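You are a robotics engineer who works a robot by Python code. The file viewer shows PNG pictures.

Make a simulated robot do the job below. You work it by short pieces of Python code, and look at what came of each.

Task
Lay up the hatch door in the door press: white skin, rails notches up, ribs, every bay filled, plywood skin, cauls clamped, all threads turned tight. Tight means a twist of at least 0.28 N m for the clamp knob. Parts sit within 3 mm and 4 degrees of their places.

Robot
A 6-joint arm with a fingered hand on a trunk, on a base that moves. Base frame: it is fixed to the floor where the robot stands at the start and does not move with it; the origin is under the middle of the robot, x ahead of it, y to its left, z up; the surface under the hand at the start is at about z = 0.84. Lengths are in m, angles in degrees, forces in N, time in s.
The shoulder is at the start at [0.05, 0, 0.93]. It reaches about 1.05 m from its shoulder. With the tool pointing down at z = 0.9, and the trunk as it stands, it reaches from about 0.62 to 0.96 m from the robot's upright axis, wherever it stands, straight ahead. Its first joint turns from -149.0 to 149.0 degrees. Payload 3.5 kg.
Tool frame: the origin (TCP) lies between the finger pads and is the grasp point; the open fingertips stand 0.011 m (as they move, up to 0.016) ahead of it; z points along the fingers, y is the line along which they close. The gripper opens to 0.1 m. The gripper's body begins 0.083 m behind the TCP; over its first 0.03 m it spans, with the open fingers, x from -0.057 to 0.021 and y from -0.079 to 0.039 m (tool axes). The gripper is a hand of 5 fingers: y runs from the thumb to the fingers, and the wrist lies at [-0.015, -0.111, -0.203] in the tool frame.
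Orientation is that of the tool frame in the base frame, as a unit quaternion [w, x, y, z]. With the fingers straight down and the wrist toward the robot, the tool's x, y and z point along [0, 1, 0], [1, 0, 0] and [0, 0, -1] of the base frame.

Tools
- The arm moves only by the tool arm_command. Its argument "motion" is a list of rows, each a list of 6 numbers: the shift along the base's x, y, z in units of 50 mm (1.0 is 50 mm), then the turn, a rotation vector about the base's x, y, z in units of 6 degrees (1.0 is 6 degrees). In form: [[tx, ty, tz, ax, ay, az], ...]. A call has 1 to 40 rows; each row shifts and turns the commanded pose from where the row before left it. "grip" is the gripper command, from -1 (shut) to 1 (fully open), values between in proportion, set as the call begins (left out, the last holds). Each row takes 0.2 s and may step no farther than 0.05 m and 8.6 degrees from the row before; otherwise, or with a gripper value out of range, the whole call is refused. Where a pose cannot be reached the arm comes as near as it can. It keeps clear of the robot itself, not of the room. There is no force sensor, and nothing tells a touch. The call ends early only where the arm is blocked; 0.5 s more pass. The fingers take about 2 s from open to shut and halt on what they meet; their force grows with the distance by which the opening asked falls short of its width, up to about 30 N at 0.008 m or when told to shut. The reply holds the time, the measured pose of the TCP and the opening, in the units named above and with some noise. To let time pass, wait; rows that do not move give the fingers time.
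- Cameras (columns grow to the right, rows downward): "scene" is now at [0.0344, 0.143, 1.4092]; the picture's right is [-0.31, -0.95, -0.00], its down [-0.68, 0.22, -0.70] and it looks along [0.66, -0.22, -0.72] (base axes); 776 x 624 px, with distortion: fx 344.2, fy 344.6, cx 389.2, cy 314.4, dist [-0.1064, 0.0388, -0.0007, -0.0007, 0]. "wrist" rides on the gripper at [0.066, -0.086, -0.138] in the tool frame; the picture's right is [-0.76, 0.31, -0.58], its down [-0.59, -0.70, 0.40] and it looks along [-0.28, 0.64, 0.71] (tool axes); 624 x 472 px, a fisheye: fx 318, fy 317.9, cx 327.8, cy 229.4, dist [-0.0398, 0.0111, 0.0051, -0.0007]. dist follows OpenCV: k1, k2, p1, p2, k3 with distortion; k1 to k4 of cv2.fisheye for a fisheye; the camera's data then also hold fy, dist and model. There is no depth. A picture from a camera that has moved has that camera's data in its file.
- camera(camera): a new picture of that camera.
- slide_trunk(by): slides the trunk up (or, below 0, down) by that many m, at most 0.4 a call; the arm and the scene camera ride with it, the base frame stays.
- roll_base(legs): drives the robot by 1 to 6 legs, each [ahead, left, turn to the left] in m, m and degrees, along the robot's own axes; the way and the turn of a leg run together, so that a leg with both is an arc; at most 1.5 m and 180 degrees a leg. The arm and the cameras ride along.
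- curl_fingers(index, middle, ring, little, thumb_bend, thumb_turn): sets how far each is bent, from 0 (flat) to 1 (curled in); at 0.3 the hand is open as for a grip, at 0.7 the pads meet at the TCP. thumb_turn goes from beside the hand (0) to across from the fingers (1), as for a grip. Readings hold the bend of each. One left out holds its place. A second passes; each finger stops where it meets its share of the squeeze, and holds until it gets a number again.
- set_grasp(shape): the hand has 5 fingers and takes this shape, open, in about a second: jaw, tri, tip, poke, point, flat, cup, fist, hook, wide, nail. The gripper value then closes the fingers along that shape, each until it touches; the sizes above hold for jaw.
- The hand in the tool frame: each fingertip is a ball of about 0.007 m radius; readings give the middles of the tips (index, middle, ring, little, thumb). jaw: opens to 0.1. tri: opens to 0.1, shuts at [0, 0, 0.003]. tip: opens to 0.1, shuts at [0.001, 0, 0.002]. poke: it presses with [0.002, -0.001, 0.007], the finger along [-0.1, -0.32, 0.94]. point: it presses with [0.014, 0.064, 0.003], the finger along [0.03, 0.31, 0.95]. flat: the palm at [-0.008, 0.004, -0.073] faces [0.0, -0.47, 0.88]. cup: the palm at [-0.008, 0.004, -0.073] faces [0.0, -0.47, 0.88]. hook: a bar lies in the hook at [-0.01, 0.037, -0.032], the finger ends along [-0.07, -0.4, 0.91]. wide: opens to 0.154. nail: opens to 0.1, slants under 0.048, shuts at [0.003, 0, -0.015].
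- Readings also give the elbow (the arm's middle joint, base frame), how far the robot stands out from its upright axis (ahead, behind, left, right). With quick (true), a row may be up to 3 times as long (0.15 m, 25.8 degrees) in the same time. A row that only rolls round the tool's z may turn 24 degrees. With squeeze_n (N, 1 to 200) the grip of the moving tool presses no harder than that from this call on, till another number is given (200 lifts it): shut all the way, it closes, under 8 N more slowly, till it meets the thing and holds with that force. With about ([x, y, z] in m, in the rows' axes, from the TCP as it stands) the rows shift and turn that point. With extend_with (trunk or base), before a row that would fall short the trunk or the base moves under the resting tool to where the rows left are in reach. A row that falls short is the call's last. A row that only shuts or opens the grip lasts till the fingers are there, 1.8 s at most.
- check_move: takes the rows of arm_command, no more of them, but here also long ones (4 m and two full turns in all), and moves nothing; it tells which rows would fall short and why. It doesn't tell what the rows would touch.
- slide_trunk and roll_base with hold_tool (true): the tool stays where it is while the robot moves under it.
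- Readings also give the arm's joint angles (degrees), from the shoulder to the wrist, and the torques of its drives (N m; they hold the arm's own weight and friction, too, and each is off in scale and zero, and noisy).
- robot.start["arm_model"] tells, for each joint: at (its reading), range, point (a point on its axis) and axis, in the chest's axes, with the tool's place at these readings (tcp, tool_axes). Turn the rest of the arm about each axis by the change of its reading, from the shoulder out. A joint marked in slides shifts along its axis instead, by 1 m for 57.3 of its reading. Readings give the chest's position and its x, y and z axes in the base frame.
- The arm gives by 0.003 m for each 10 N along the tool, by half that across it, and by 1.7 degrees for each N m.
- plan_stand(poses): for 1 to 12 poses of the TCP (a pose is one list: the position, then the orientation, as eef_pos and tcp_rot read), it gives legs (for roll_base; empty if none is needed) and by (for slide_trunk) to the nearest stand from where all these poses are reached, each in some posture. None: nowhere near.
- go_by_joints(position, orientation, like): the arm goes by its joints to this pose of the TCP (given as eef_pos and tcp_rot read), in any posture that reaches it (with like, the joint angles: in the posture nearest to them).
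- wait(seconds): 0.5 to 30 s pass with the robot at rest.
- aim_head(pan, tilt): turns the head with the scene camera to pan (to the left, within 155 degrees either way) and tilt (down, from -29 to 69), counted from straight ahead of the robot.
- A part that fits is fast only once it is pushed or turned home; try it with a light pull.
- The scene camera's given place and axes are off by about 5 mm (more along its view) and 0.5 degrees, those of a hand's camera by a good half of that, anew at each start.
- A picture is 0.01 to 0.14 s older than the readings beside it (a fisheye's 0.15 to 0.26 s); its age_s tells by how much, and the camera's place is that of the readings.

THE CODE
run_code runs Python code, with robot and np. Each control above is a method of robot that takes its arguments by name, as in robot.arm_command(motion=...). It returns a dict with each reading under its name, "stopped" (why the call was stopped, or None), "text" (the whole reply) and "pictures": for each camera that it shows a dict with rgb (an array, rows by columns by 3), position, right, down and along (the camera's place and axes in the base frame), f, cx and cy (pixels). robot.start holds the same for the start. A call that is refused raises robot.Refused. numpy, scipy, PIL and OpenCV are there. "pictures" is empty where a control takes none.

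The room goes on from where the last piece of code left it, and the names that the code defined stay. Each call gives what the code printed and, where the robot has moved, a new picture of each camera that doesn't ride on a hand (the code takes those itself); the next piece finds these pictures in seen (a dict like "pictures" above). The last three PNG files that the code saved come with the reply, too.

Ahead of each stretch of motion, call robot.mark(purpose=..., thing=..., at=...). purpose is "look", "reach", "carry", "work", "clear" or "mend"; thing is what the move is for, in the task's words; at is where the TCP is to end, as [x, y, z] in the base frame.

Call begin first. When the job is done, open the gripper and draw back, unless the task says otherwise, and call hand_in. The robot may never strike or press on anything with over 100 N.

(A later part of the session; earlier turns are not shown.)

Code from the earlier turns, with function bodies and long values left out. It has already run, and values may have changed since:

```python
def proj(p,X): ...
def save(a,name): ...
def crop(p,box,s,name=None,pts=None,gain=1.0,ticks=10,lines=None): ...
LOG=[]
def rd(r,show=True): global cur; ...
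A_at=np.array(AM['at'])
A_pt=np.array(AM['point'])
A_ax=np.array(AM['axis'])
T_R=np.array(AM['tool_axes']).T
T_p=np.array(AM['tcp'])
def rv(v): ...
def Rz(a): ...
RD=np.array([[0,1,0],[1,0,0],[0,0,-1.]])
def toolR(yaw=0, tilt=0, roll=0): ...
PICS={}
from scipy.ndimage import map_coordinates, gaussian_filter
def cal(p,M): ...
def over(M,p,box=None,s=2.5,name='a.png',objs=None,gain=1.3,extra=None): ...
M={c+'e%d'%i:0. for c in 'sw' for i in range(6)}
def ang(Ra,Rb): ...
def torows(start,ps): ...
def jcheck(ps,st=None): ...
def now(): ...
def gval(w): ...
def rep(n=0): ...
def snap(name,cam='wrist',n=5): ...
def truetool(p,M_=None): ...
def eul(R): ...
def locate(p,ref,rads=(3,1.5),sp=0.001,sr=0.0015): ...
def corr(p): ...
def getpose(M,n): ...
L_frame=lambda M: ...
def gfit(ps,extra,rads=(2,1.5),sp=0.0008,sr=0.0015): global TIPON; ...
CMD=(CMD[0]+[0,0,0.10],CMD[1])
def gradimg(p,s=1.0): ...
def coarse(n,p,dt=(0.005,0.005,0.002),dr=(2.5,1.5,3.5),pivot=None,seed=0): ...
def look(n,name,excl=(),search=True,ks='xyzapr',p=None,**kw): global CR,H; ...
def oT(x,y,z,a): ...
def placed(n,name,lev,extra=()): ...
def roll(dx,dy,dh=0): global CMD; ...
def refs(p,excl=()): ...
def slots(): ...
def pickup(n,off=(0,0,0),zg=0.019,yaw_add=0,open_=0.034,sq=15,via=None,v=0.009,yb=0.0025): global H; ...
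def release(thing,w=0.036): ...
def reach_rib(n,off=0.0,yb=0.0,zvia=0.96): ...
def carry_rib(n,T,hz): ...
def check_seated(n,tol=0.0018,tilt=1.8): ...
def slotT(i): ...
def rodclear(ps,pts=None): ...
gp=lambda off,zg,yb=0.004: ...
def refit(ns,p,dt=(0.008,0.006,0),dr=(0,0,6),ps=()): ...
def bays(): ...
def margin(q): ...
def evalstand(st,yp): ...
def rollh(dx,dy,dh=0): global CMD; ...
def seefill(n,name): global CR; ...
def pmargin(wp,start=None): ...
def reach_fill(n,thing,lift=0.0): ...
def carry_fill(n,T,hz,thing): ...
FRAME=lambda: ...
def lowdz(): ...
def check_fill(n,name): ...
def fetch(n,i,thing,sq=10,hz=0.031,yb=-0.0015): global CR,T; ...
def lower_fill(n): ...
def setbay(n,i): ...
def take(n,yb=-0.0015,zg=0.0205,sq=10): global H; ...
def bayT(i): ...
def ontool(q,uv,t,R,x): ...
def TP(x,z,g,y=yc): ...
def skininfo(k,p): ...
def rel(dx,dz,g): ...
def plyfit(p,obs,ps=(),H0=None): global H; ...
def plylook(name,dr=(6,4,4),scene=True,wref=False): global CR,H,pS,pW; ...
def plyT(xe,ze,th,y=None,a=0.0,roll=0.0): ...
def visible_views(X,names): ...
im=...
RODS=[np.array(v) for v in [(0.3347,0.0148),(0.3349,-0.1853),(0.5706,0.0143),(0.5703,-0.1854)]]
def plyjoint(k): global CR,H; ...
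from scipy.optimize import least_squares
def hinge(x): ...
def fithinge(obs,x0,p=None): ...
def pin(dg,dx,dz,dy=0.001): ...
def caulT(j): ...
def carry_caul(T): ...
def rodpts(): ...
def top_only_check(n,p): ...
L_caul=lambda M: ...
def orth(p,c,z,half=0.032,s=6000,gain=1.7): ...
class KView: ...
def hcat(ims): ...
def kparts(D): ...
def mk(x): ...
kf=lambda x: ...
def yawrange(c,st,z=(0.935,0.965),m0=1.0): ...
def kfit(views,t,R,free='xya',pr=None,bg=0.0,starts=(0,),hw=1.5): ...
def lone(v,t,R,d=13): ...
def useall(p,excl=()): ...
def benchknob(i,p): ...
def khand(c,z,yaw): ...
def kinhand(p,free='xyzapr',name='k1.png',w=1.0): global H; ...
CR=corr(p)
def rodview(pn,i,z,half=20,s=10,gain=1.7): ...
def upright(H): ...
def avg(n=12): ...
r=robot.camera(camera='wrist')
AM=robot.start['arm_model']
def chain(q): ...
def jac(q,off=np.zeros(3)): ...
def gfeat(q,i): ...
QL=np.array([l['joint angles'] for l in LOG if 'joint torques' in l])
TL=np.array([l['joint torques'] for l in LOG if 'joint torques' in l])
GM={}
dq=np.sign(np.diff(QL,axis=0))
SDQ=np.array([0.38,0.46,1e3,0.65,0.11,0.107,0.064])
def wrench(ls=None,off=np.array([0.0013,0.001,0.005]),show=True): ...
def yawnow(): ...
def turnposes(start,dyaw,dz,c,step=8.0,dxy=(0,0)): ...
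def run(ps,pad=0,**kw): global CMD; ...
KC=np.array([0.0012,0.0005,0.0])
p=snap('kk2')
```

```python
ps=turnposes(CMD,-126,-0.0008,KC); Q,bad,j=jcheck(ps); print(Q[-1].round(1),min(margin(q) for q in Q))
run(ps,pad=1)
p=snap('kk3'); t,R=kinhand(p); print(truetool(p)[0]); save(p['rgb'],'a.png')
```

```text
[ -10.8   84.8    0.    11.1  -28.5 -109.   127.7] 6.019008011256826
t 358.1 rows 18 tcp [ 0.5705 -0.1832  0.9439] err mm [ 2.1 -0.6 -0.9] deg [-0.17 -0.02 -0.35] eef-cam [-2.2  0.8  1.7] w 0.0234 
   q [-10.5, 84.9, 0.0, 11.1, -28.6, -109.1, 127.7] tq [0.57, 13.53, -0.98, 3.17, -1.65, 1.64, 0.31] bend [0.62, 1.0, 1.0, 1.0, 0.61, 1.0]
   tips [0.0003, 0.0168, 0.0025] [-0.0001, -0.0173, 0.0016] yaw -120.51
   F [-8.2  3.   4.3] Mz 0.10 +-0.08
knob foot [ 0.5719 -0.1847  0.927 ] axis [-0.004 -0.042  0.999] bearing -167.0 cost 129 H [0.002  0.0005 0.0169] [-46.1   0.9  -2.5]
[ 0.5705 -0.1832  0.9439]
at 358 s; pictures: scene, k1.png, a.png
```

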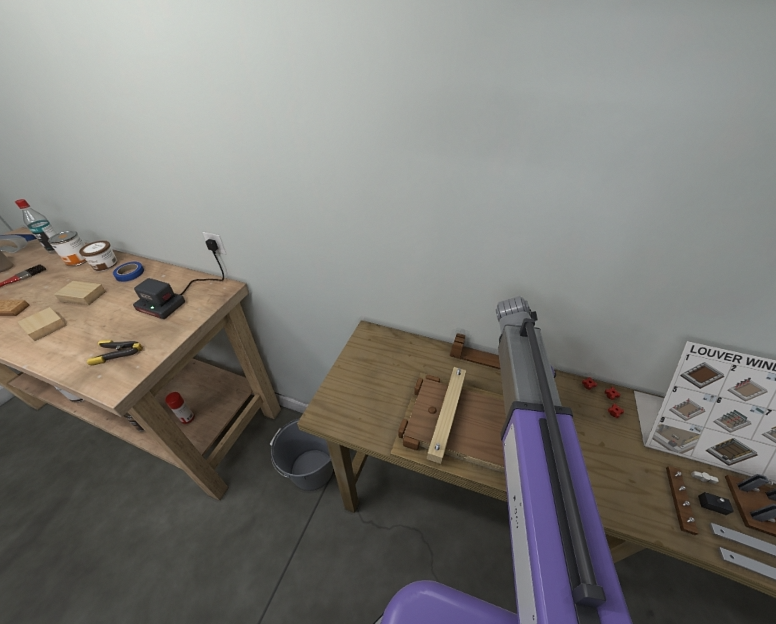

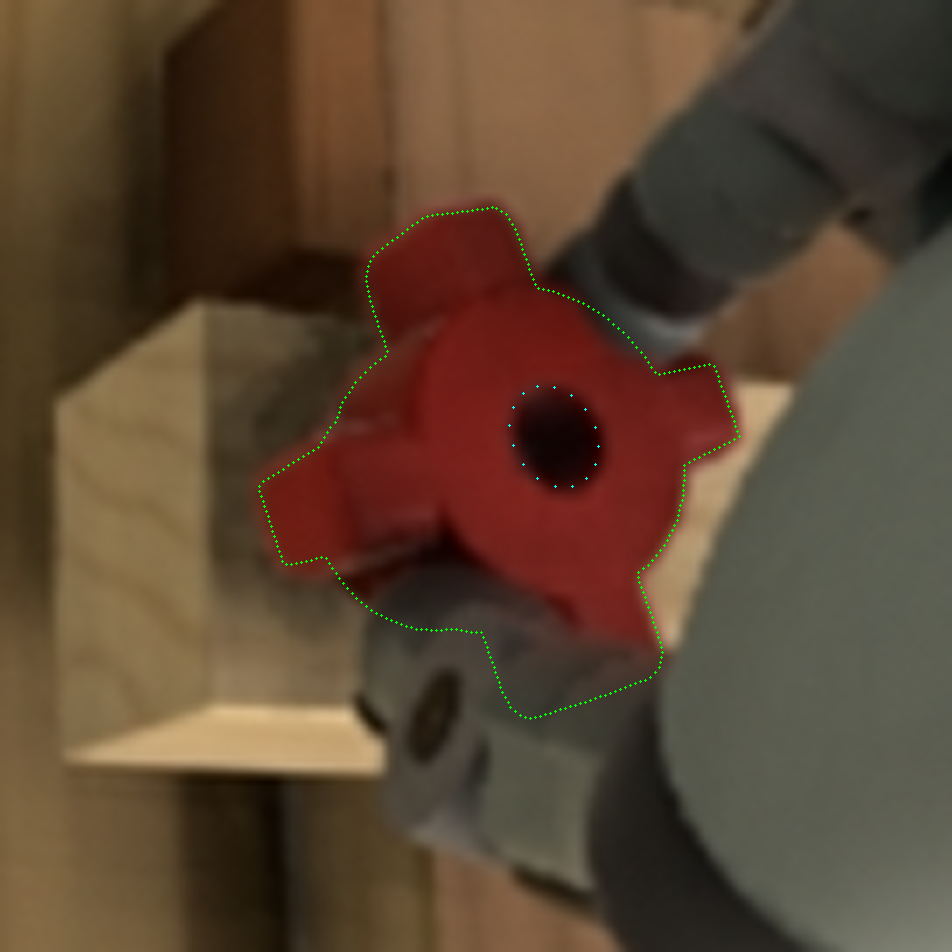

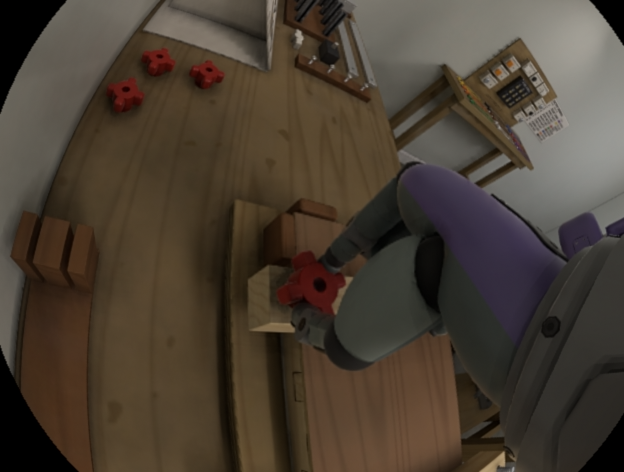

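```python
def holepx(p,u0=(318,286)):
    im=p['rgb'].astype(float); x0,y0=int(u0[0]),int(u0[1]); w=im[y0-11:y0+12,x0-11:x0+12,0]
    yy,xx=np.mgrid[-11:12,-11:12]; th=(np.median(w)+w.min())/2; m=np.clip(th-w,0,None)*(np.hypot(xx,yy)<10); m=np.minimum(m,m.max()*0.3)
    return np.array([x0+(m*xx).sum()/m.sum(),y0+(m*yy).sum()/m.sum()]).round(2)
for n in('kk0','kk1','kk2','kk3'): print(n,holepx(PICS[n]))
robot.mark(purpose="work",thing="clamp knob",at=[0.570,-0.184,0.946])
run([(CMD[0]+np.array([-0.001,0.0004,0.0032])*u,CMD[1]) for u in(0.5,1)],pad=2)
p=snap('kk4'); print(holepx(p),truetool(p)[0]); t,R=kinhand(p)
```

```text
kk0 [317.5  285.09]
kk1 [319.24 284.48]
kk2 [316.94 284.56]
kk3 [319.37 284.48]
t 358.9 rows 4 tcp [ 0.5678 -0.1837  0.9446] err mm [ 0.4 -1.6 -3.5] deg [-0.09  0.2  -0.34] eef-cam [1.7 0.6 1.3] w 0.0234 
   q [-10.6, 85.0, 0.0, 11.1, -28.5, -109.2, 127.6] tq [0.34, 16.95, -0.62, 2.26, -1.89, 0.56, 0.18] bend [0.62, 1.0, 1.0, 1.0, 0.61, 1.0]
   tips [0.0002, 0.0164, 0.0027] [0.001, -0.0171, 0.002] yaw -120.51
   F [-6.1  2.1 -2.3] Mz 0.09 +-0.08
[318.43 284.6 ] [ 0.5678 -0.1837  0.9446]
knob foot [ 0.57   -0.1851  0.9276] axis [-0.018 -0.047  0.999] bearing -167.1 cost 131 H [ 0.0026 -0.      0.0169] [-46.2   2.   -2.4]
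at 359 s; pictures: scene, k1.png
```

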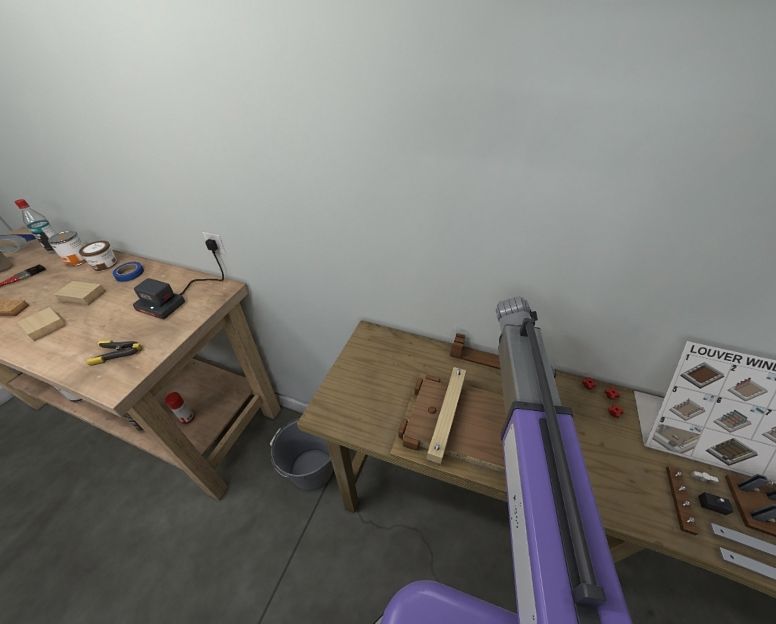

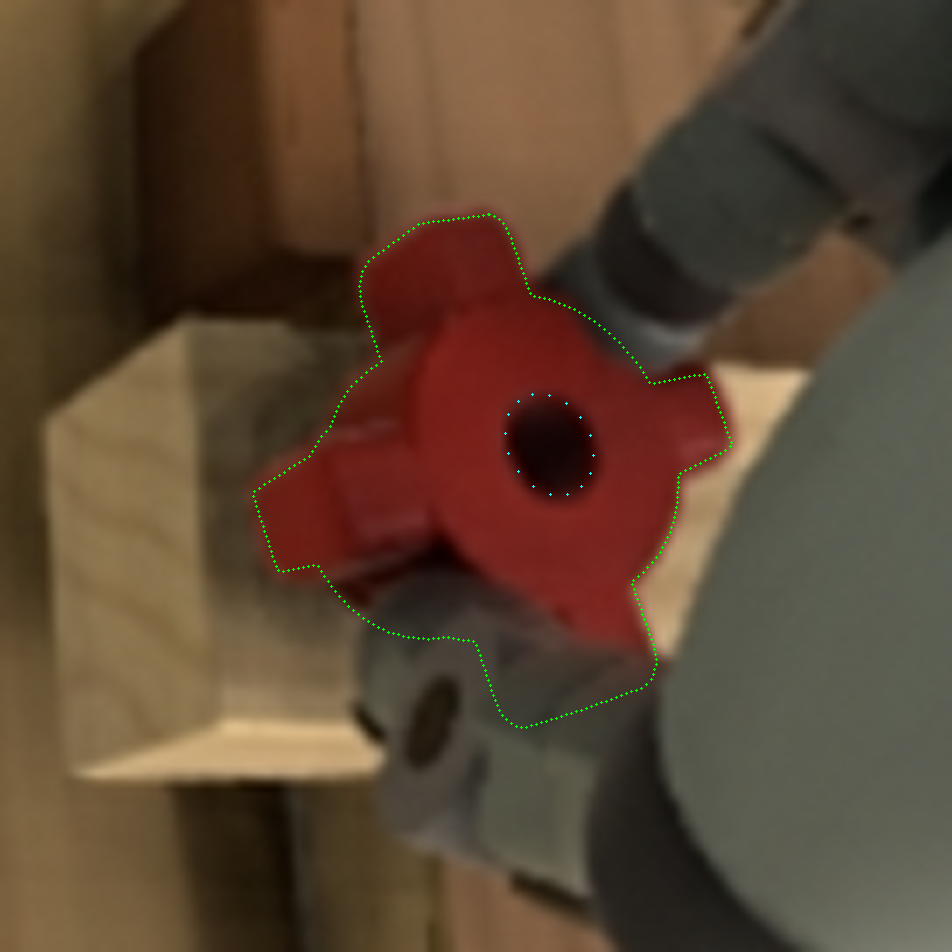

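```python
run([(CMD[0]+np.array([-0.0024,0.0008,0.0015])*u,CMD[1]) for u in(0.5,1)],pad=2)
p=snap('kk5'); print(holepx(p),truetool(p)[0])
save(hcat([crop(PICS[n],(235,235,365,345),4,gain=1.5) for n in('kk3','kk4','kk5')]),'a.png')
```

```text
t 359.8 rows 4 tcp [ 0.5676 -0.1837  0.9451] err mm [ 2.5 -2.3 -4.5] deg [-0.1   0.21 -0.26] eef-cam [-0.2 -0.2  0.8] w 0.0234 
   q [-10.6, 85.0, 0.0, 11.0, -28.5, -109.3, 127.6] tq [-1.17, 18.18, -0.77, -5.62, -1.59, -1.46, 0.09] bend [0.63, 1.0, 1.0, 1.0, 0.61, 1.0]
   tips [0.0002, 0.0164, 0.0027] [0.0021, -0.0173, 0.0015] yaw -120.51
   F [ 1.6 -0.1 -7.6] Mz 0.20 +-0.08
[316.78 284.4 ] [ 0.5676 -0.1837  0.9451]
at 360 s; pictures: scene, a.png
```

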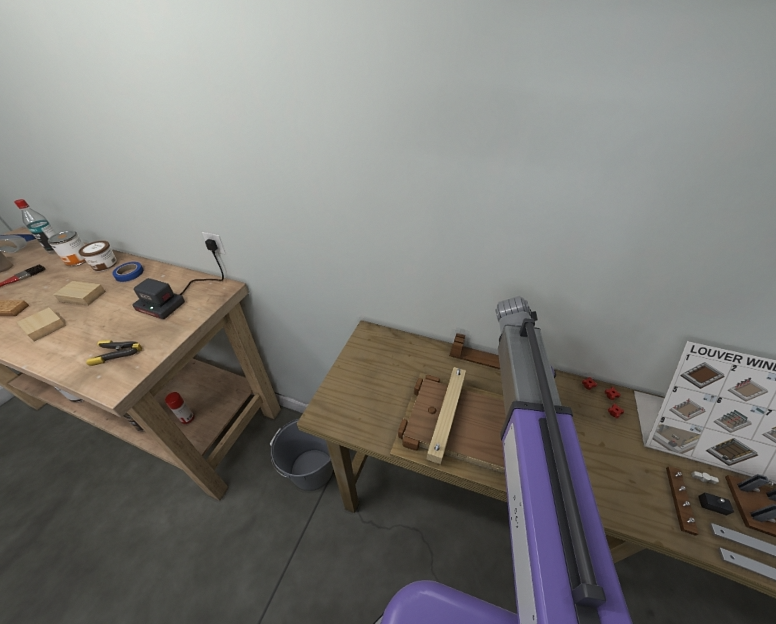

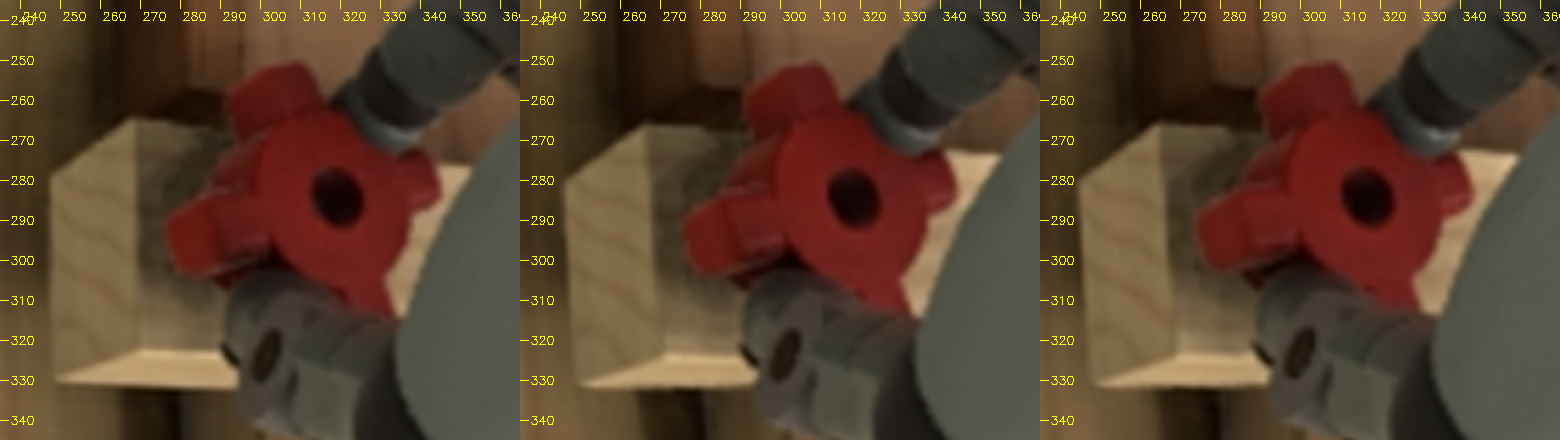

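```python
save(hcat([crop(PICS[n],(200,170,470,440),3,gain=1.5,ticks=30) for n in('kk3','kk5')]),'a.png')
save(np.vstack([hcat([PICS[n]['rgb'] for n in('kk0','kk1')]),hcat([PICS[n]['rgb'] for n in('kk2','kk5')])]),'b.png')
```

```text
at 360 s; pictures: a.png, b.png
```

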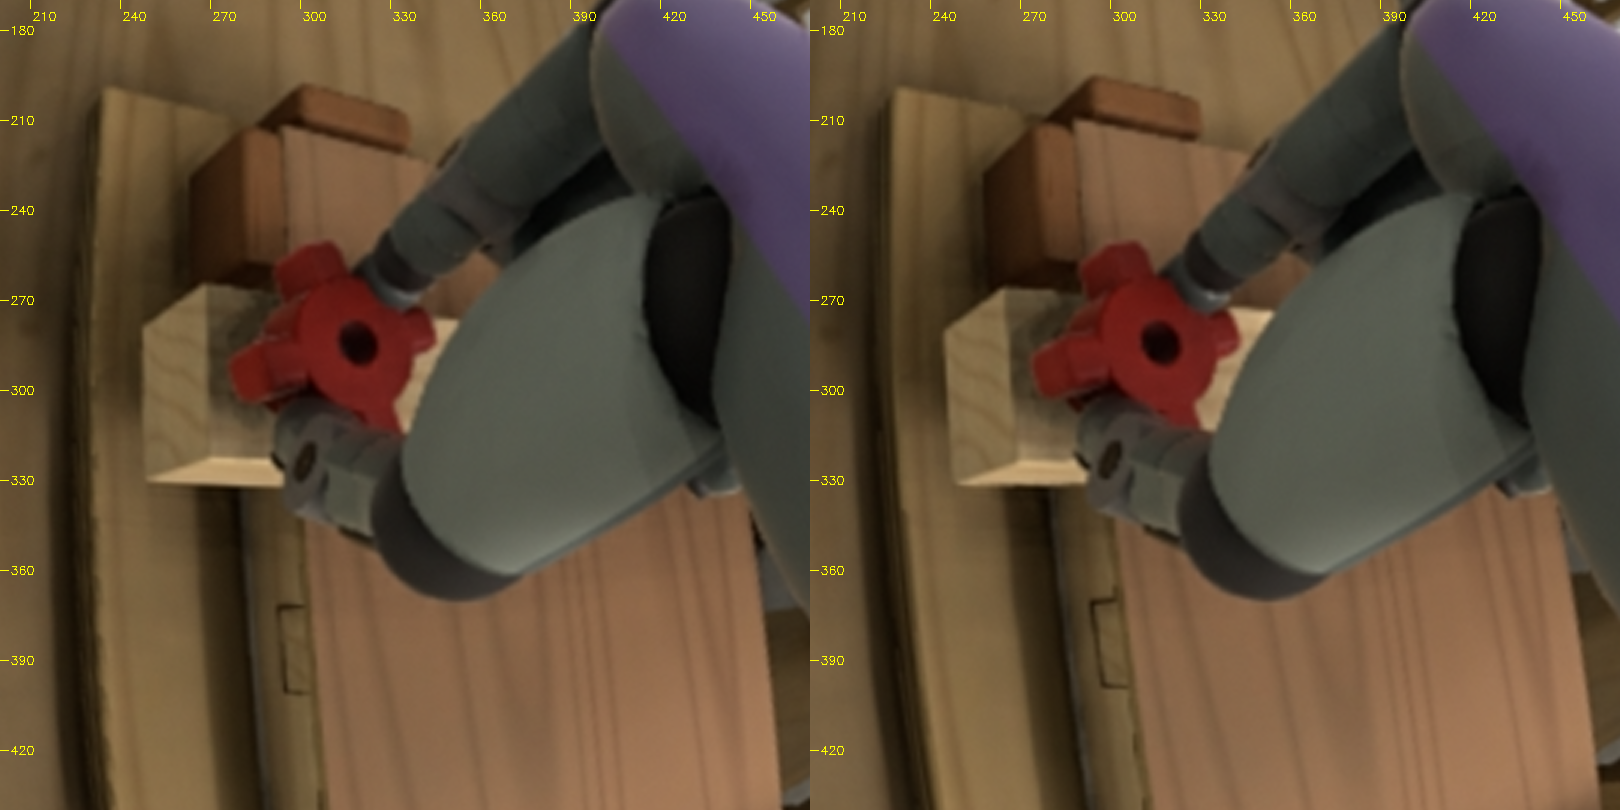

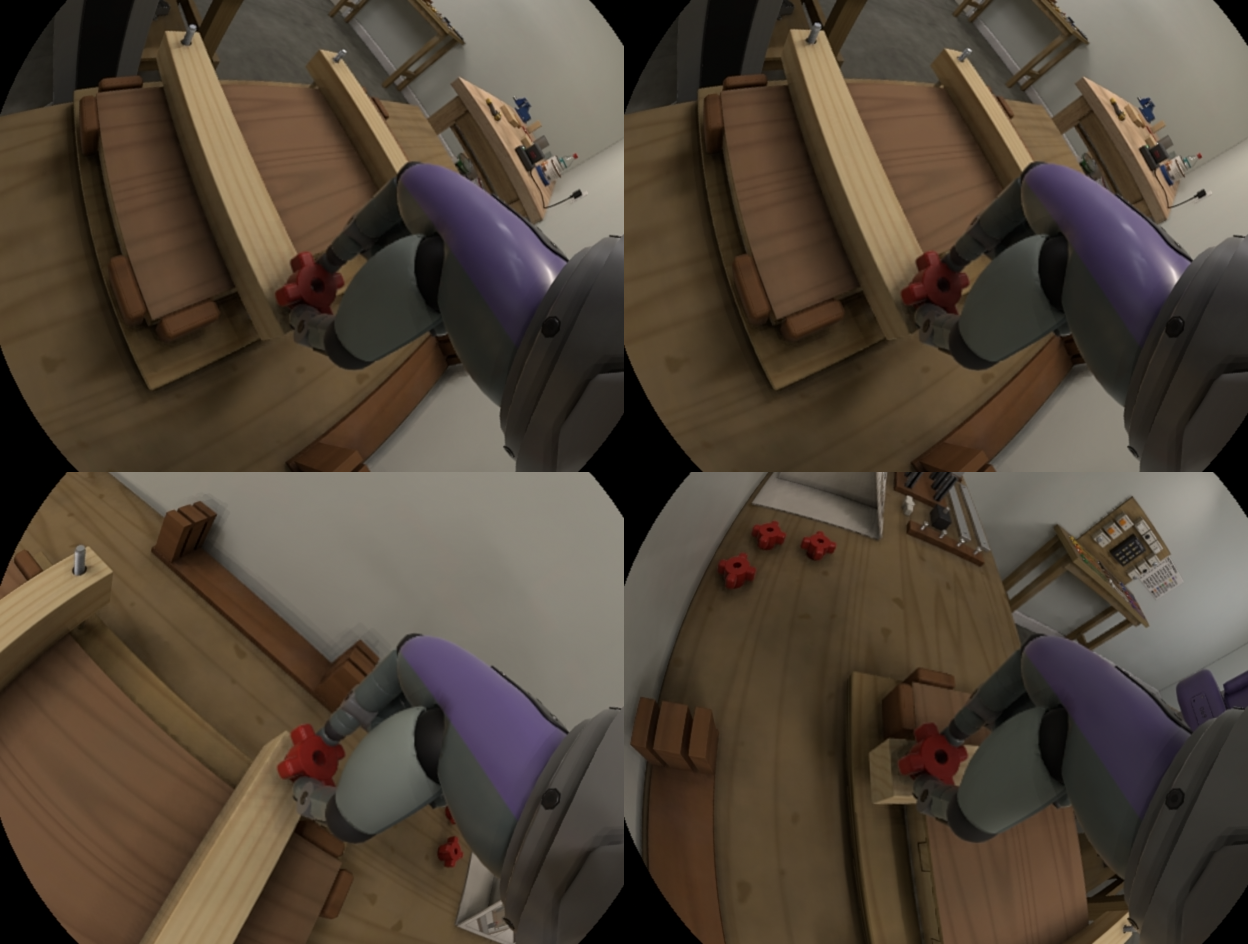

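```python
pts=[(125.5,(0.5709,-0.1833)),(5.5,(0.5684,-0.1856)),(-120.5,(0.5655,-0.1813))]
A=[];b=[]
for y_,c_ in pts:
    R=toolR(y_)[:2,:2]; A.append(np.c_[np.eye(2),-R]); b+=list(c_)
x=np.linalg.lstsq(np.vstack(A),np.array(b),rcond=None)[0]; print('O,KC',x.round(4),'res',((np.vstack(A)@x-b)*1000).round(1))
for l in LOG:
    if l.get('shape')=='tip': print(l['time_s'],l['gripper_width'],l['bend'][0],l['fingertips'][0],l['fingertips'][4],l['fingertips'][1])
# slant of the index from the picture
p=PICS['kk5']; q=cal(p,M); tt,Rt=truetool(p)
for X in ([0.0003,0.0164,0.0027],[0.002,0.0214,-0.012],[0.004,0.03,-0.03],[0.002,0.0264,-0.012],[0.004,0.04,-0.03]): print(X,proj(q,np.array([tt+Rt@X]))[0].round(1))
crop(q,(300,170,420,290),7,'a.png',gain=2,pts=[tt+Rt@np.array([0.0003+0.1*s_,0.0164+s_*k,0.0027-s_]) for k in(0,0.3,0.6) for s_ in np.arange(0,0.04,0.005)]);
```

```text
O,KC [ 0.5682 -0.1835  0.0026  0.0006] res [-0.2  0.8 -0.6 -0.5  0.8 -0.3]
338.4 0.0985 0.3 [0.0018, 0.0551, -0.0004] [-0.0006, -0.0572, 0.0026] [-0.0104, -0.0091, -0.0273]
340.3 0.0416 0.55 [-0.0005, 0.0255, 0.0041] [-0.0001, -0.0293, 0.0031] [-0.0088, -0.0122, -0.033]
342.1 0.0279 0.62 [0.0, 0.0179, 0.0029] [0.0003, -0.0176, 0.0022] [-0.0079, -0.0155, -0.041]
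346.2 0.0262 0.62 [0.0009, 0.017, 0.0021] [0.0003, -0.0176, 0.0022] [-0.0086, -0.0167, -0.0485]
347.5 0.0262 0.62 [0.0009, 0.017, 0.0021] [0.0003, -0.0176, 0.0022] [-0.0086, -0.0167, -0.0485]
348.2 0.0261 0.62 [0.0009, 0.017, 0.0021] [0.0003, -0.0176, 0.0022] [-0.0086, -0.0167, -0.0485]
349.0 0.0261 0.62 [0.0009, 0.017, 0.0021] [0.0003, -0.0176, 0.0022] [-0.0086, -0.0167, -0.0485]
349.7 0.0261 0.62 [0.0009, 0.017, 0.0021] [0.0003, -0.0176, 0.0022] [-0.0086, -0.0167, -0.0485]
350.6 0.0252 0.62 [0.0009, 0.017, 0.0021] [-0.0001, -0.0173, 0.0016] [-0.008, -0.0164, -0.0495]
354.4 0.0229 0.63 [-0.0007, 0.0162, 0.0038] [-0.0001, -0.0173, 0.0016] [-0.007, -0.0162, -0.0487]
358.1 0.0234 0.62 [0.0003, 0.0168, 0.0025] [-0.0001, -0.0173, 0.0016] [-0.0084, -0.0153, -0.0494]
358.9 0.0234 0.62 [0.0002, 0.0164, 0.0027] [0.001, -0.0171, 0.002] [-0.0084, -0.0153, -0.0494]
359.8 0.0234 0.63 [0.0002, 0.0164, 0.0027] [0.0021, -0.0173, 0.0015] [-0.0085, -0.0169, -0.0491]
[0.0003, 0.0164, 0.0027] [323.  268.7]
[0.002, 0.0214, -0.012] [338.1 252.3]
[0.004, 0.03, -0.03] [359.6 226.8]
[0.002, 0.0264, -0.012] [340.6 245.8]
[0.004, 0.04, -0.03] [363.9 214.4]
at 360 s; pictures: a.png
```

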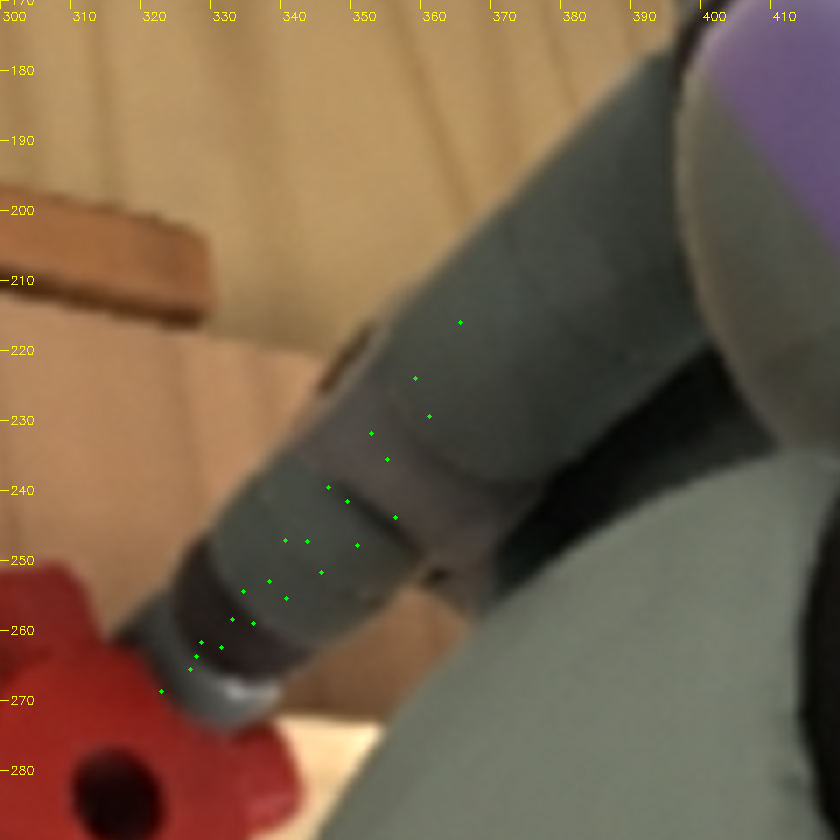

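```python
KC=np.array([0.0026,0.0006,0.]); KT=np.array([0.001,0.,0.])
OC={3:np.array([0.5682,-0.1835])}
robot.mark(purpose="work",thing="clamp knob",at=[0.570,-0.185,0.944])
tgt=np.array([0.5655,-0.1813,0.9472])
run([(CMD[0]+(tgt-CMD[0])*u,CMD[1]) for u in(0.6,1)],pad=2,grip=gval(0.052))
print(cur['fingertips']); p=snap('kk6'); print(holepx(p),truetool(p)[0]); crop(p,(235,215,385,365),5,'a.png',gain=1.6);
```

```text
t 361.1 rows 4 tcp [ 0.5691 -0.1817  0.9464] err mm [ 3.6 -0.4 -0.8] deg [-0.03  0.16 -0.38] eef-cam [-1.2 -0.8 -0.4] w 0.0518 
   q [-10.6, 85.1, 0.0, 11.1, -28.5, -109.4, 127.7] tq [-0.8, 14.4, -0.86, -4.05, -0.78, -0.49, -0.13] bend [0.49, 0.96, 0.96, 0.99, 0.48, 1.0]
   tips [0.0004, 0.0334, 0.0048] [0.0, -0.0328, 0.0017] yaw -120.51
   F [0.1 0.  0.1] Mz -0.01 +-0.08
[[0.0004, 0.0334, 0.0048], [-0.008, -0.0145, -0.0383], [-0.0227, -0.0184, -0.0451], [-0.0328, -0.0168, -0.0545], [0.0, -0.0328, 0.0017]]
[315.61 284.08] [ 0.5691 -0.1817  0.9464]
at 361 s; pictures: scene, a.png
```

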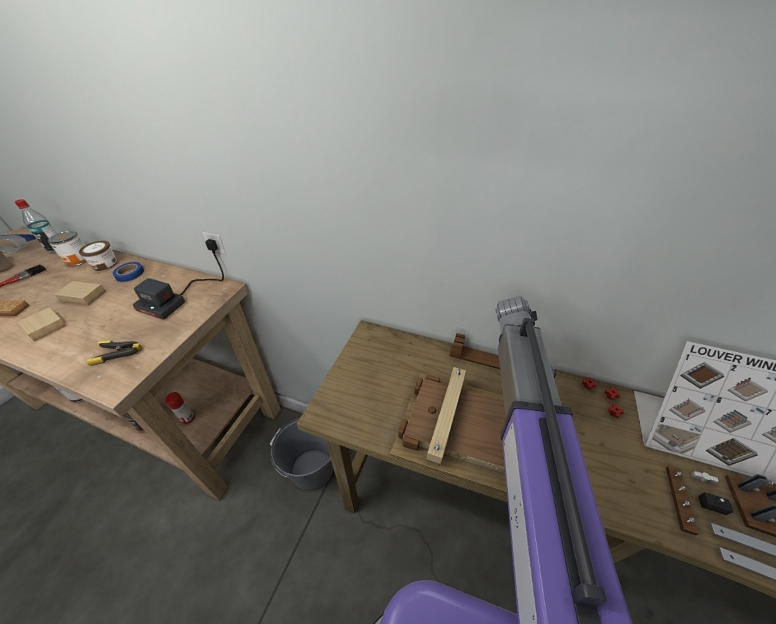

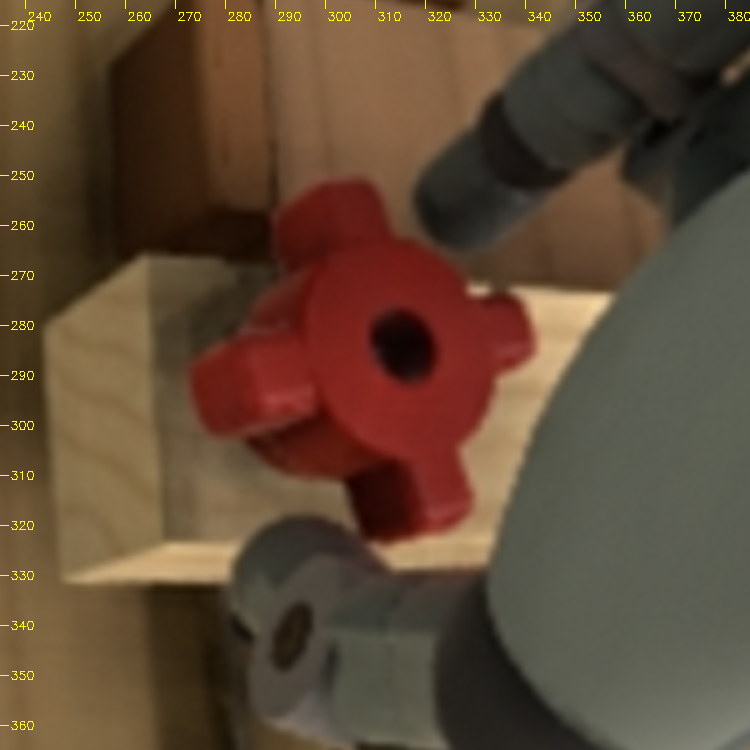

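```python
def fingerpose(i,th,r,z,yaw,f):
    R=CR[1]@toolR(yaw-0.5); u=np.array([np.cos(np.radians(th)),np.sin(np.radians(th)),0])
    p=np.r_[OC[i],0]+r*u-R@(KC-KT+np.r_[f[:2],0]); p[2]=z; return p,R
def spinposes(i,th0,dth,z0,dz,yaw0,yaw1,f,r=0.0207,step=20.):
    n=int(np.ceil(abs(dth)/step))+1; v=np.ones(n); v[0]=v[-1]=0.5; u=np.cumsum(v)/v.sum()
    return [fingerpose(i,th0+dth*x,r,z0+dz*x,yaw0+(yaw1-yaw0)*x,f) for x in u]
FI=np.array([0.0006,0.034])
print(fingerpose(3,-120.5,0.034,0.9472,-120.5,FI)[0],CMD[0],ang(fingerpose(3,-120.5,0.034,0.9472,-120.5,FI)[1],CMD[1]))
ps=[fingerpose(3,-120.5,r_,z_,-120.5,FI) for r_,z_ in((0.029,0.948),(0.023,0.9485))]+spinposes(3,-120.5,-720,0.9485,-0.0025,-120.5,-120.5,FI)
print(len(ps),min(margin(q) for q in jcheck(ps)[0]))
robot.mark(purpose="work",thing="clamp knob",at=[float(x) for x in ps[-1][0]])
run(ps,pad=1)
time_=robot.camera(camera='scene')
p=snap('kk7'); print(truetool(p)[0]); crop(p,(235,215,385,365),5,'a.png',gain=1.6);
```

```text
[ 0.5666 -0.1819  0.9472] [ 0.5655 -0.1813  0.9472] 0.23577371503105596
39 4.083940904487321
t 369.7 rows 40 tcp [ 0.5766 -0.1728  0.9436] err mm [ 3.3 -2.4 -2.4] deg [-0.11 -0.09 -0.25] eef-cam [-0.3  0.1  0.1] w 0.0554 
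   q [-11.4, 85.0, 0.0, 11.5, -28.2, -109.2, 128.5] tq [-1.91, 13.9, -1.07, -4.58, -0.28, -0.76, -0.22] bend [0.46, 0.91, 0.93, 0.96, 0.48, 1.0]
   tips [-0.0015, 0.0348, 0.0041] [0.0001, -0.0341, 0.0028] yaw -120.51
   F [ 1.4 -1.8  0.7] Mz 0.02 +-0.08
[ 0.5766 -0.1728  0.9436]
at 370 s; pictures: scene, a.png
```

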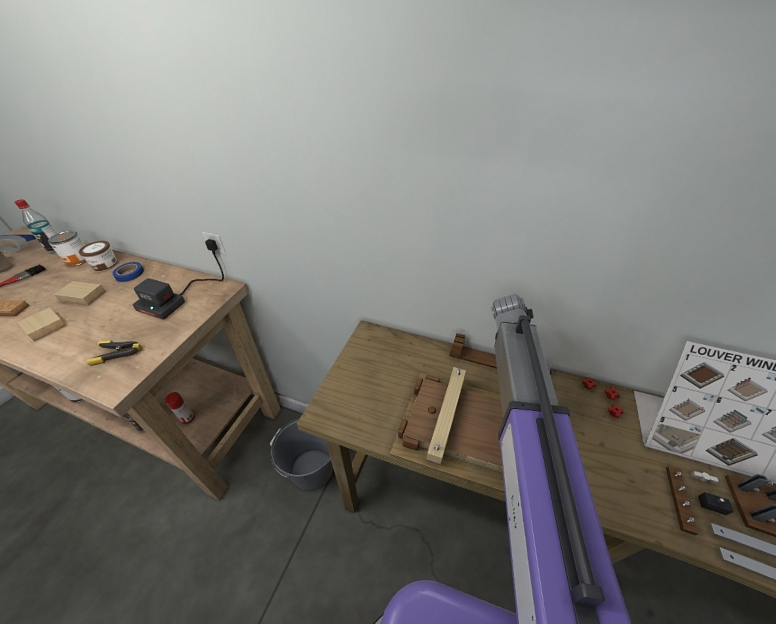

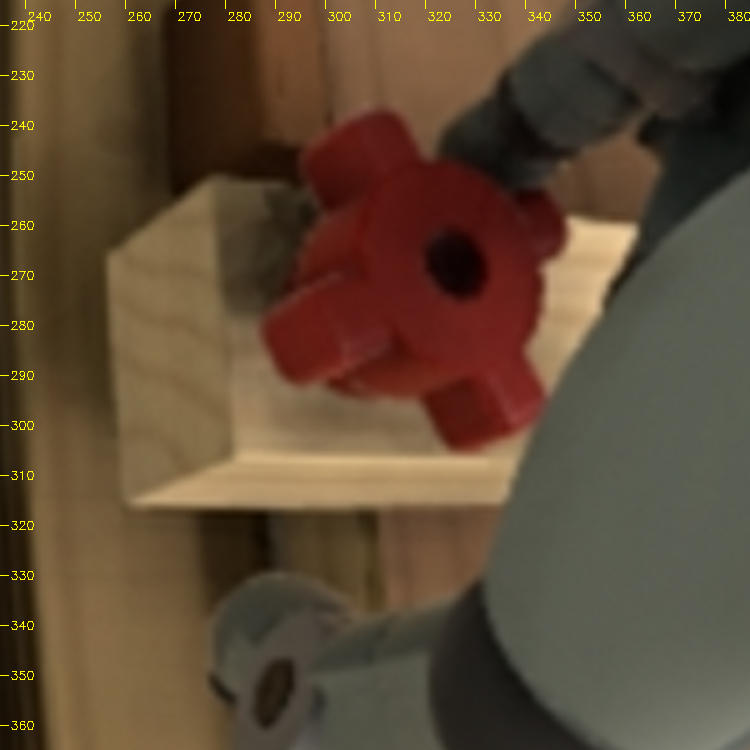

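```python
KZ={}
def konrod(p,i,z0,a0,ref=('board','fence','ply@15','caul0@3','caul1@3'),starts=(0,),loc=True):
    if loc: locate(p,[o for o in p['objs'] if o in ref],sp=0.0015,sr=0.003)
    t0=np.r_[RODS[i],z0]; q=cal(p,M); v=lone(KView(p,t0+[0,0,0.011]),t0,Rz(a0),25)
    d=t0-q['position']; d[2]=0; d/=np.linalg.norm(d)
    t,R,c=kfit([v],t0,Rz(a0),'xyza',pr=lambda a,b:(((a-t0)@d)/0.00003)**2,starts=starts)
    print('   knob on rod',i,'z %.4f'%t[2],'side %.1f'%(np.cross(d,t-t0)[2]*1000),'bearing',eul(R)[0],'cost',round(c)); KZ[i]=(t[2],eul(R)[0]); return v.show(t,R,z=5)
ims=[konrod(PICS[n],3,z,a) for n,z,a in(('kk0',0.9265,79),('kk1',0.9265,79),('kk2',0.926,-38),('kk5',0.9255,-167),('kk6',0.9255,-167),('kk7',0.923,-155))]
save(np.vstack([np.pad(h_,((0,0),(0,2200-h_.shape[1]),(0,0))) for h_ in (hcat(ims[:3]),hcat(ims[3:]))]),'a.png')
```

```text
kk0 off mm [ 0.2  0.9  0.1 -2.8  2.5 -0.5]
   knob on rod 3 z 0.9282 side -1.4 bearing 79.62 cost 188
kk1 off mm [-0.4  0.2 -1.3 -4.6  2.3 -1.1]
   knob on rod 3 z 0.9274 side 0.1 bearing 79.01 cost 183
kk2 off mm [ 0.  -0.5 -1.6 -2.8 -2.5  1.6]
   knob on rod 3 z 0.9284 side 1.0 bearing -37.45 cost 111
kk5 off mm [ 0.7  1.1 -1.7  0.8  3.5  2.7]
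   knob on rod 3 z 0.9257 side -0.2 bearing -167.72 cost 129
kk6 off mm [-0.7 -0.2 -2.3 -1.3  5.4  3.1]
   knob on rod 3 z 0.9258 side -0.1 bearing -168.1 cost 88
kk7 off mm [-0.2  0.6 -2.1  0.5  4.1  2.8]
   knob on rod 3 z 0.9238 side 0.0 bearing -153.94 cost 76
at 370 s; pictures: none, as the robot has not moved
```

View a.png

```text
The path a.png is not an absolute path, it should start with `/`. Maybe you meant /a.png?
```

```python
import os; print(os.getcwd())
print(getpose(M,'caul0@3') if 'caul0@3.x' in M else [k for k in M if k.startswith('caul0')], M['caul.H'])
o=[over(M,PICS[n],(220,190,400,370),4) for n in('kk6','kk7')]
save(hcat(ims[3:]),'b.png')
try: save(hcat(o),'c.png')
except Exception as e: print(e)
```

```text
/workdir/runs/start0
(array([ 0.4514, -0.1843,  0.8886]), array([[ 1.    ,  0.0034,  0.    ],
       [-0.0034,  1.    ,  0.    ],
       [ 0.    ,  0.    ,  1.    ]])) 0.03236689041832532
'NoneType' object has no attribute 'shape'
at 370 s; pictures: a.png
```

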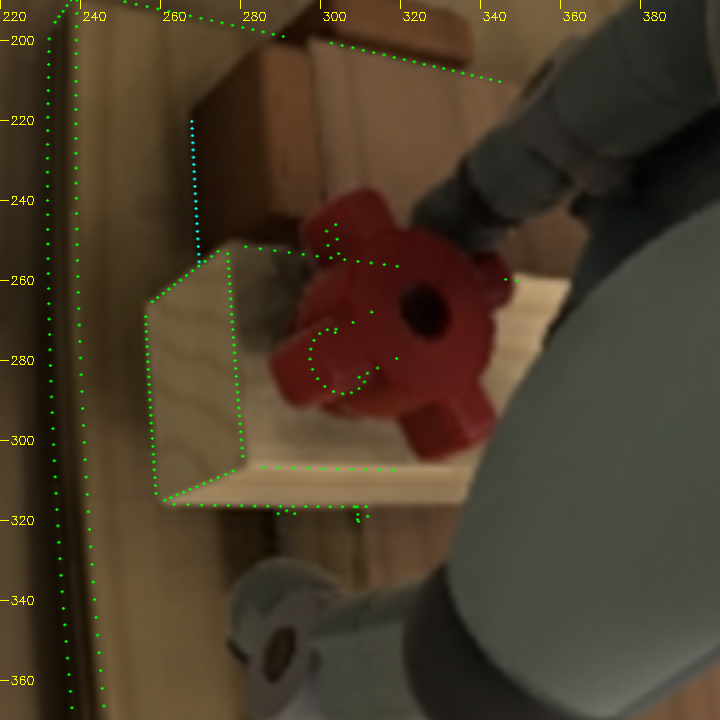

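```python
ps=spinposes(3,-120.5,-555,0.9465,-0.0017,-120.5,44.5,FI)
print(len(ps),min(margin(q) for q in jcheck(ps)[0]))
robot.mark(purpose="work",thing="clamp knob",at=[float(x) for x in ps[-1][0]])
run(ps,pad=2)
p=snap('kk8'); im=konrod(p,3,0.9222,11); save(hcat([im,crop(p,(255,205,385,335),6,gain=1.6)]),'a.png'); save(p['rgb'],'b.png')
```

```text
29 -6.394419061571228
[ -17.6   82.3    0.    -1.6  -37.1 -108.2  -62.7] [  8.5  85.    0.   10.9  32.7 -45.3 126.3]
Traceback (most recent call last):
  File "code189", line 4, in <module>
    run(ps,pad=2)
    ~~~^^^^^^^^^^
  File "code178", line 25, in run
    if bad: print(Q.min(0).round(1),Q.max(0).round(1)); raise RuntimeError('out of range')
                                                        ^^^^^^^^^^^^^^^^^^^^^^^^^^^^^^^^^^
RuntimeError: out of range
at 370 s; pictures: none, as the robot has not moved
```

```python
def spinswing(i,th0,dth,z0,dz,yaw0,yaw1,f,r=0.0207,step=20.):
    n=int(np.ceil(abs(dth)/step))+1; v=np.ones(n); v[0]=v[-1]=0.5; u=np.cumsum(v)/v.sum(); best=None
    for a in np.arange(0,0.9,0.04):
        for b in np.arange(a+0.08,1.001,0.04):
            w=np.clip((u-a)/(b-a),0,1); w[-1]=1
            if abs(np.diff(np.r_[0,w])*(yaw1-yaw0)).max()>8.2: continue
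            ps=[fingerpose(i,th0+dth*x,r,z0+dz*x,yaw0+(yaw1-yaw0)*y,f) for x,y in zip(u,w)]
            m=min(margin(q) for q in jcheck(ps)[0]); sc=min(m,3)+(b-a)*0.5
            if best is None or sc>best[0]: best=(sc,m,a,b,ps)
    print('margin %.1f swing %.2f-%.2f rows %d'%(best[1],best[2],best[3],n)); return best[4]
ps=spinswing(3,-120.5,-555,0.9465,-0.0017,-120.5,44.5,FI)
if min(margin(q) for q in jcheck(ps)[0])>1:
    robot.mark(purpose="work",thing="clamp knob",at=[float(x) for x in ps[-1][0]])
    run(ps,pad=2)
    p=snap('kk8'); im=konrod(p,3,0.9222,11); save(hcat([im,crop(p,(255,205,385,335),6,gain=1.6)]),'a.png'); save(p['rgb'],'b.png')
```

```text
margin 0.8 swing 0.00-0.72 rows 29
at 370 s; pictures: none, as the robot has not moved
```

```python
robot.mark(purpose="work",thing="clamp knob",at=[float(x) for x in ps[-1][0]])
run(ps,pad=2)
p=snap('kk8'); s=snap('kk8s','scene',10); im=konrod(p,3,0.9222,11); save(hcat([im,crop(p,(255,205,385,335),6,gain=1.6)]),'a.png'); save(p['rgb'],'b.png')
```

```text
t 376.4 rows 31 tcp [ 0.5631 -0.194   0.9411] err mm [ 3.3  0.8 -3.7] deg [ 0.   -0.11 -0.59] eef-cam [ 0.1 -1.2  0.3] w 0.0623 
   q [8.4, 83.4, 0.0, 3.9, 32.5, -62.7, -62.2] tq [0.9, 11.98, -0.48, -10.17, -0.64, -0.2, -0.12] bend [0.44, 0.91, 0.93, 0.96, 0.46, 1.0]
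   tips [-0.0008, 0.0396, 0.0035] [0.0001, -0.0341, 0.0028] yaw 44.49
   F [ 5.7  4.3 -1.3] Mz 0.02 +-0.09
kk8 off mm [ 1.   0.1 -1.2 -4.3 -0.2 -4.6]
   knob on rod 3 z 0.9253 side -0.4 bearing 30.62 cost 166
at 376 s; pictures: scene, a.png, b.png
```

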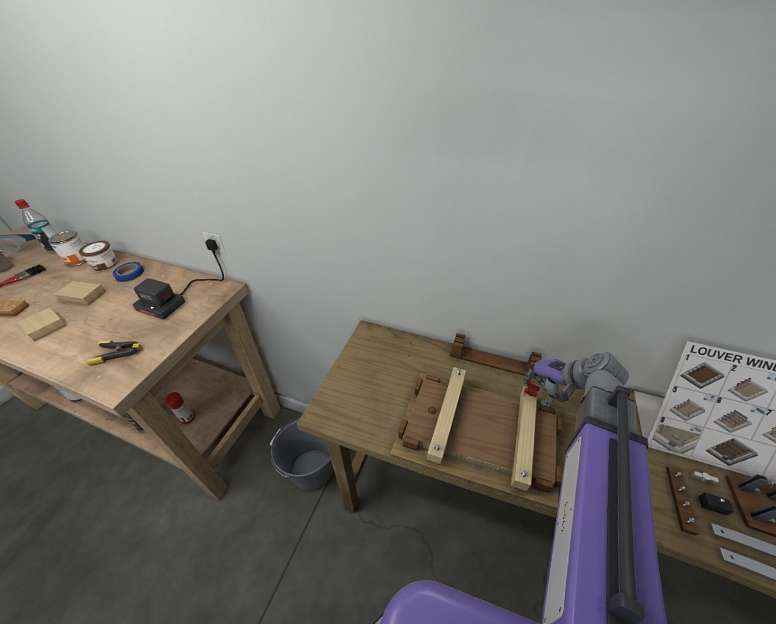

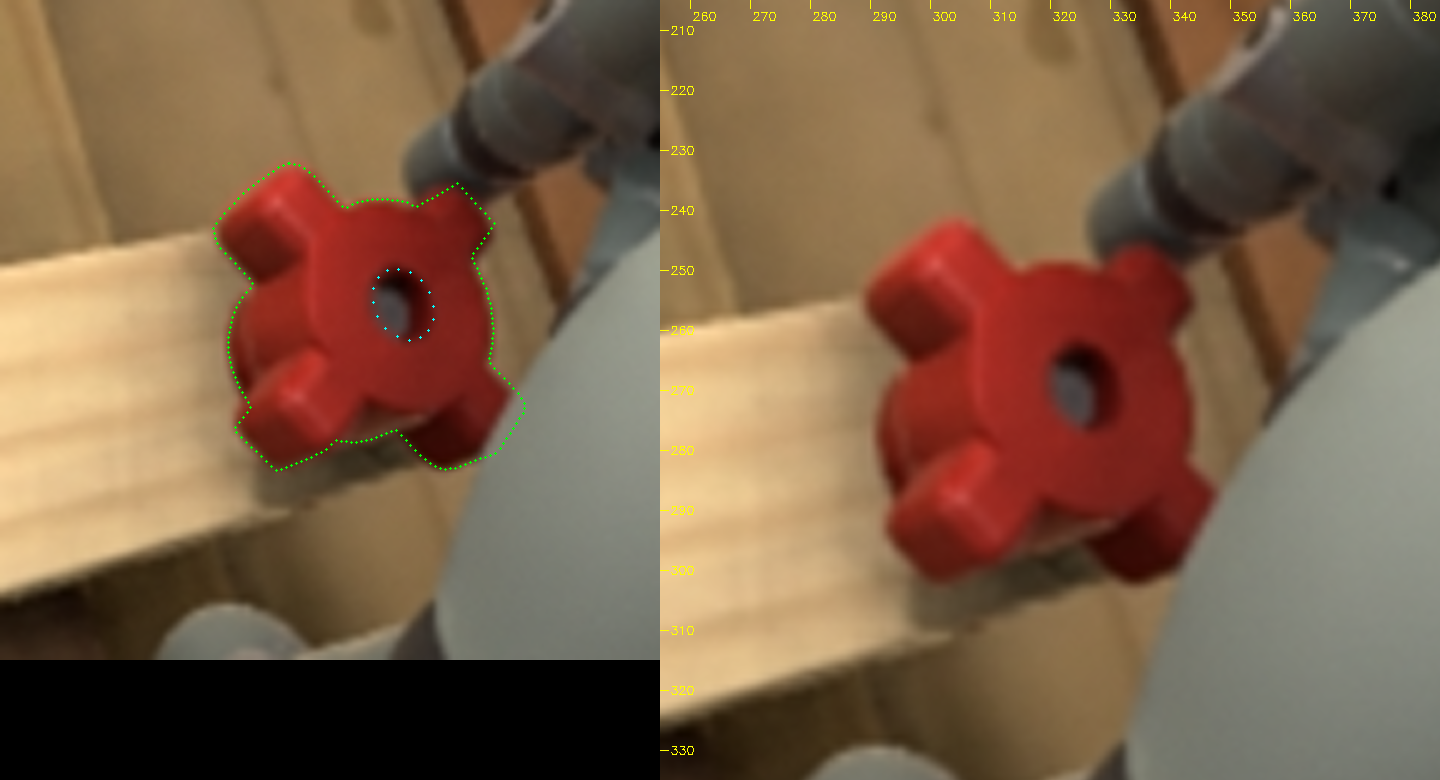

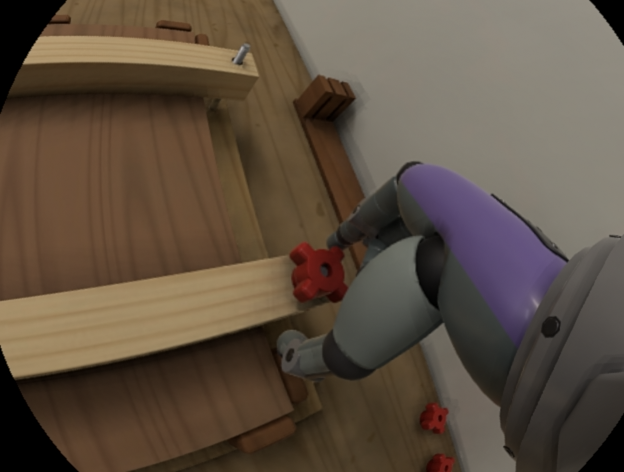

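```python
def shift(a,b,box):
    x0,y0,x1,y1=box; A=a['rgb'].astype(np.float32).mean(2); B_=b['rgb'].astype(np.float32).mean(2)
    yy,xx=np.mgrid[y0:y1,x0:x1].astype(float); A0=gaussian_filter(A,0.7)[y0:y1,x0:x1]; Bs=gaussian_filter(B_,0.7)
    s_=least_squares(lambda x:(map_coordinates(Bs,[yy+x[1],xx+x[0]],order=3)*(1+x[2])+x[3]-A0).ravel(),np.zeros(4),loss='soft_l1',f_scale=3); return s_.x[:2].round(2)
a,b=PICS['kk0s'],PICS['kk8s']
print('caul0 near end',shift(a,b,(509,478,534,494)),'caul1 near end',shift(a,b,(425,450,448,467)),'caul1 far',shift(a,b,(448,364,468,380)))
print(proj(cal(a,M),np.array([[0.32,-0.185,0.921],[0.32,-0.185,0.922]])))
save(hcat([crop(x,(495,370,565,500),6,gain=1.3) for x in(a,b)]+[crop(PICS['kk8'],(312,257,340,283),20,gain=2.2,ticks=5)]),'a.png')
```

```text
caul0 near end [ 0.75 -0.53] caul1 near end [0.05 0.02] caul1 far [0.03 0.05]
[[521.3428 480.3795]
 [521.4662 480.2014]]
at 376 s; pictures: a.png
```

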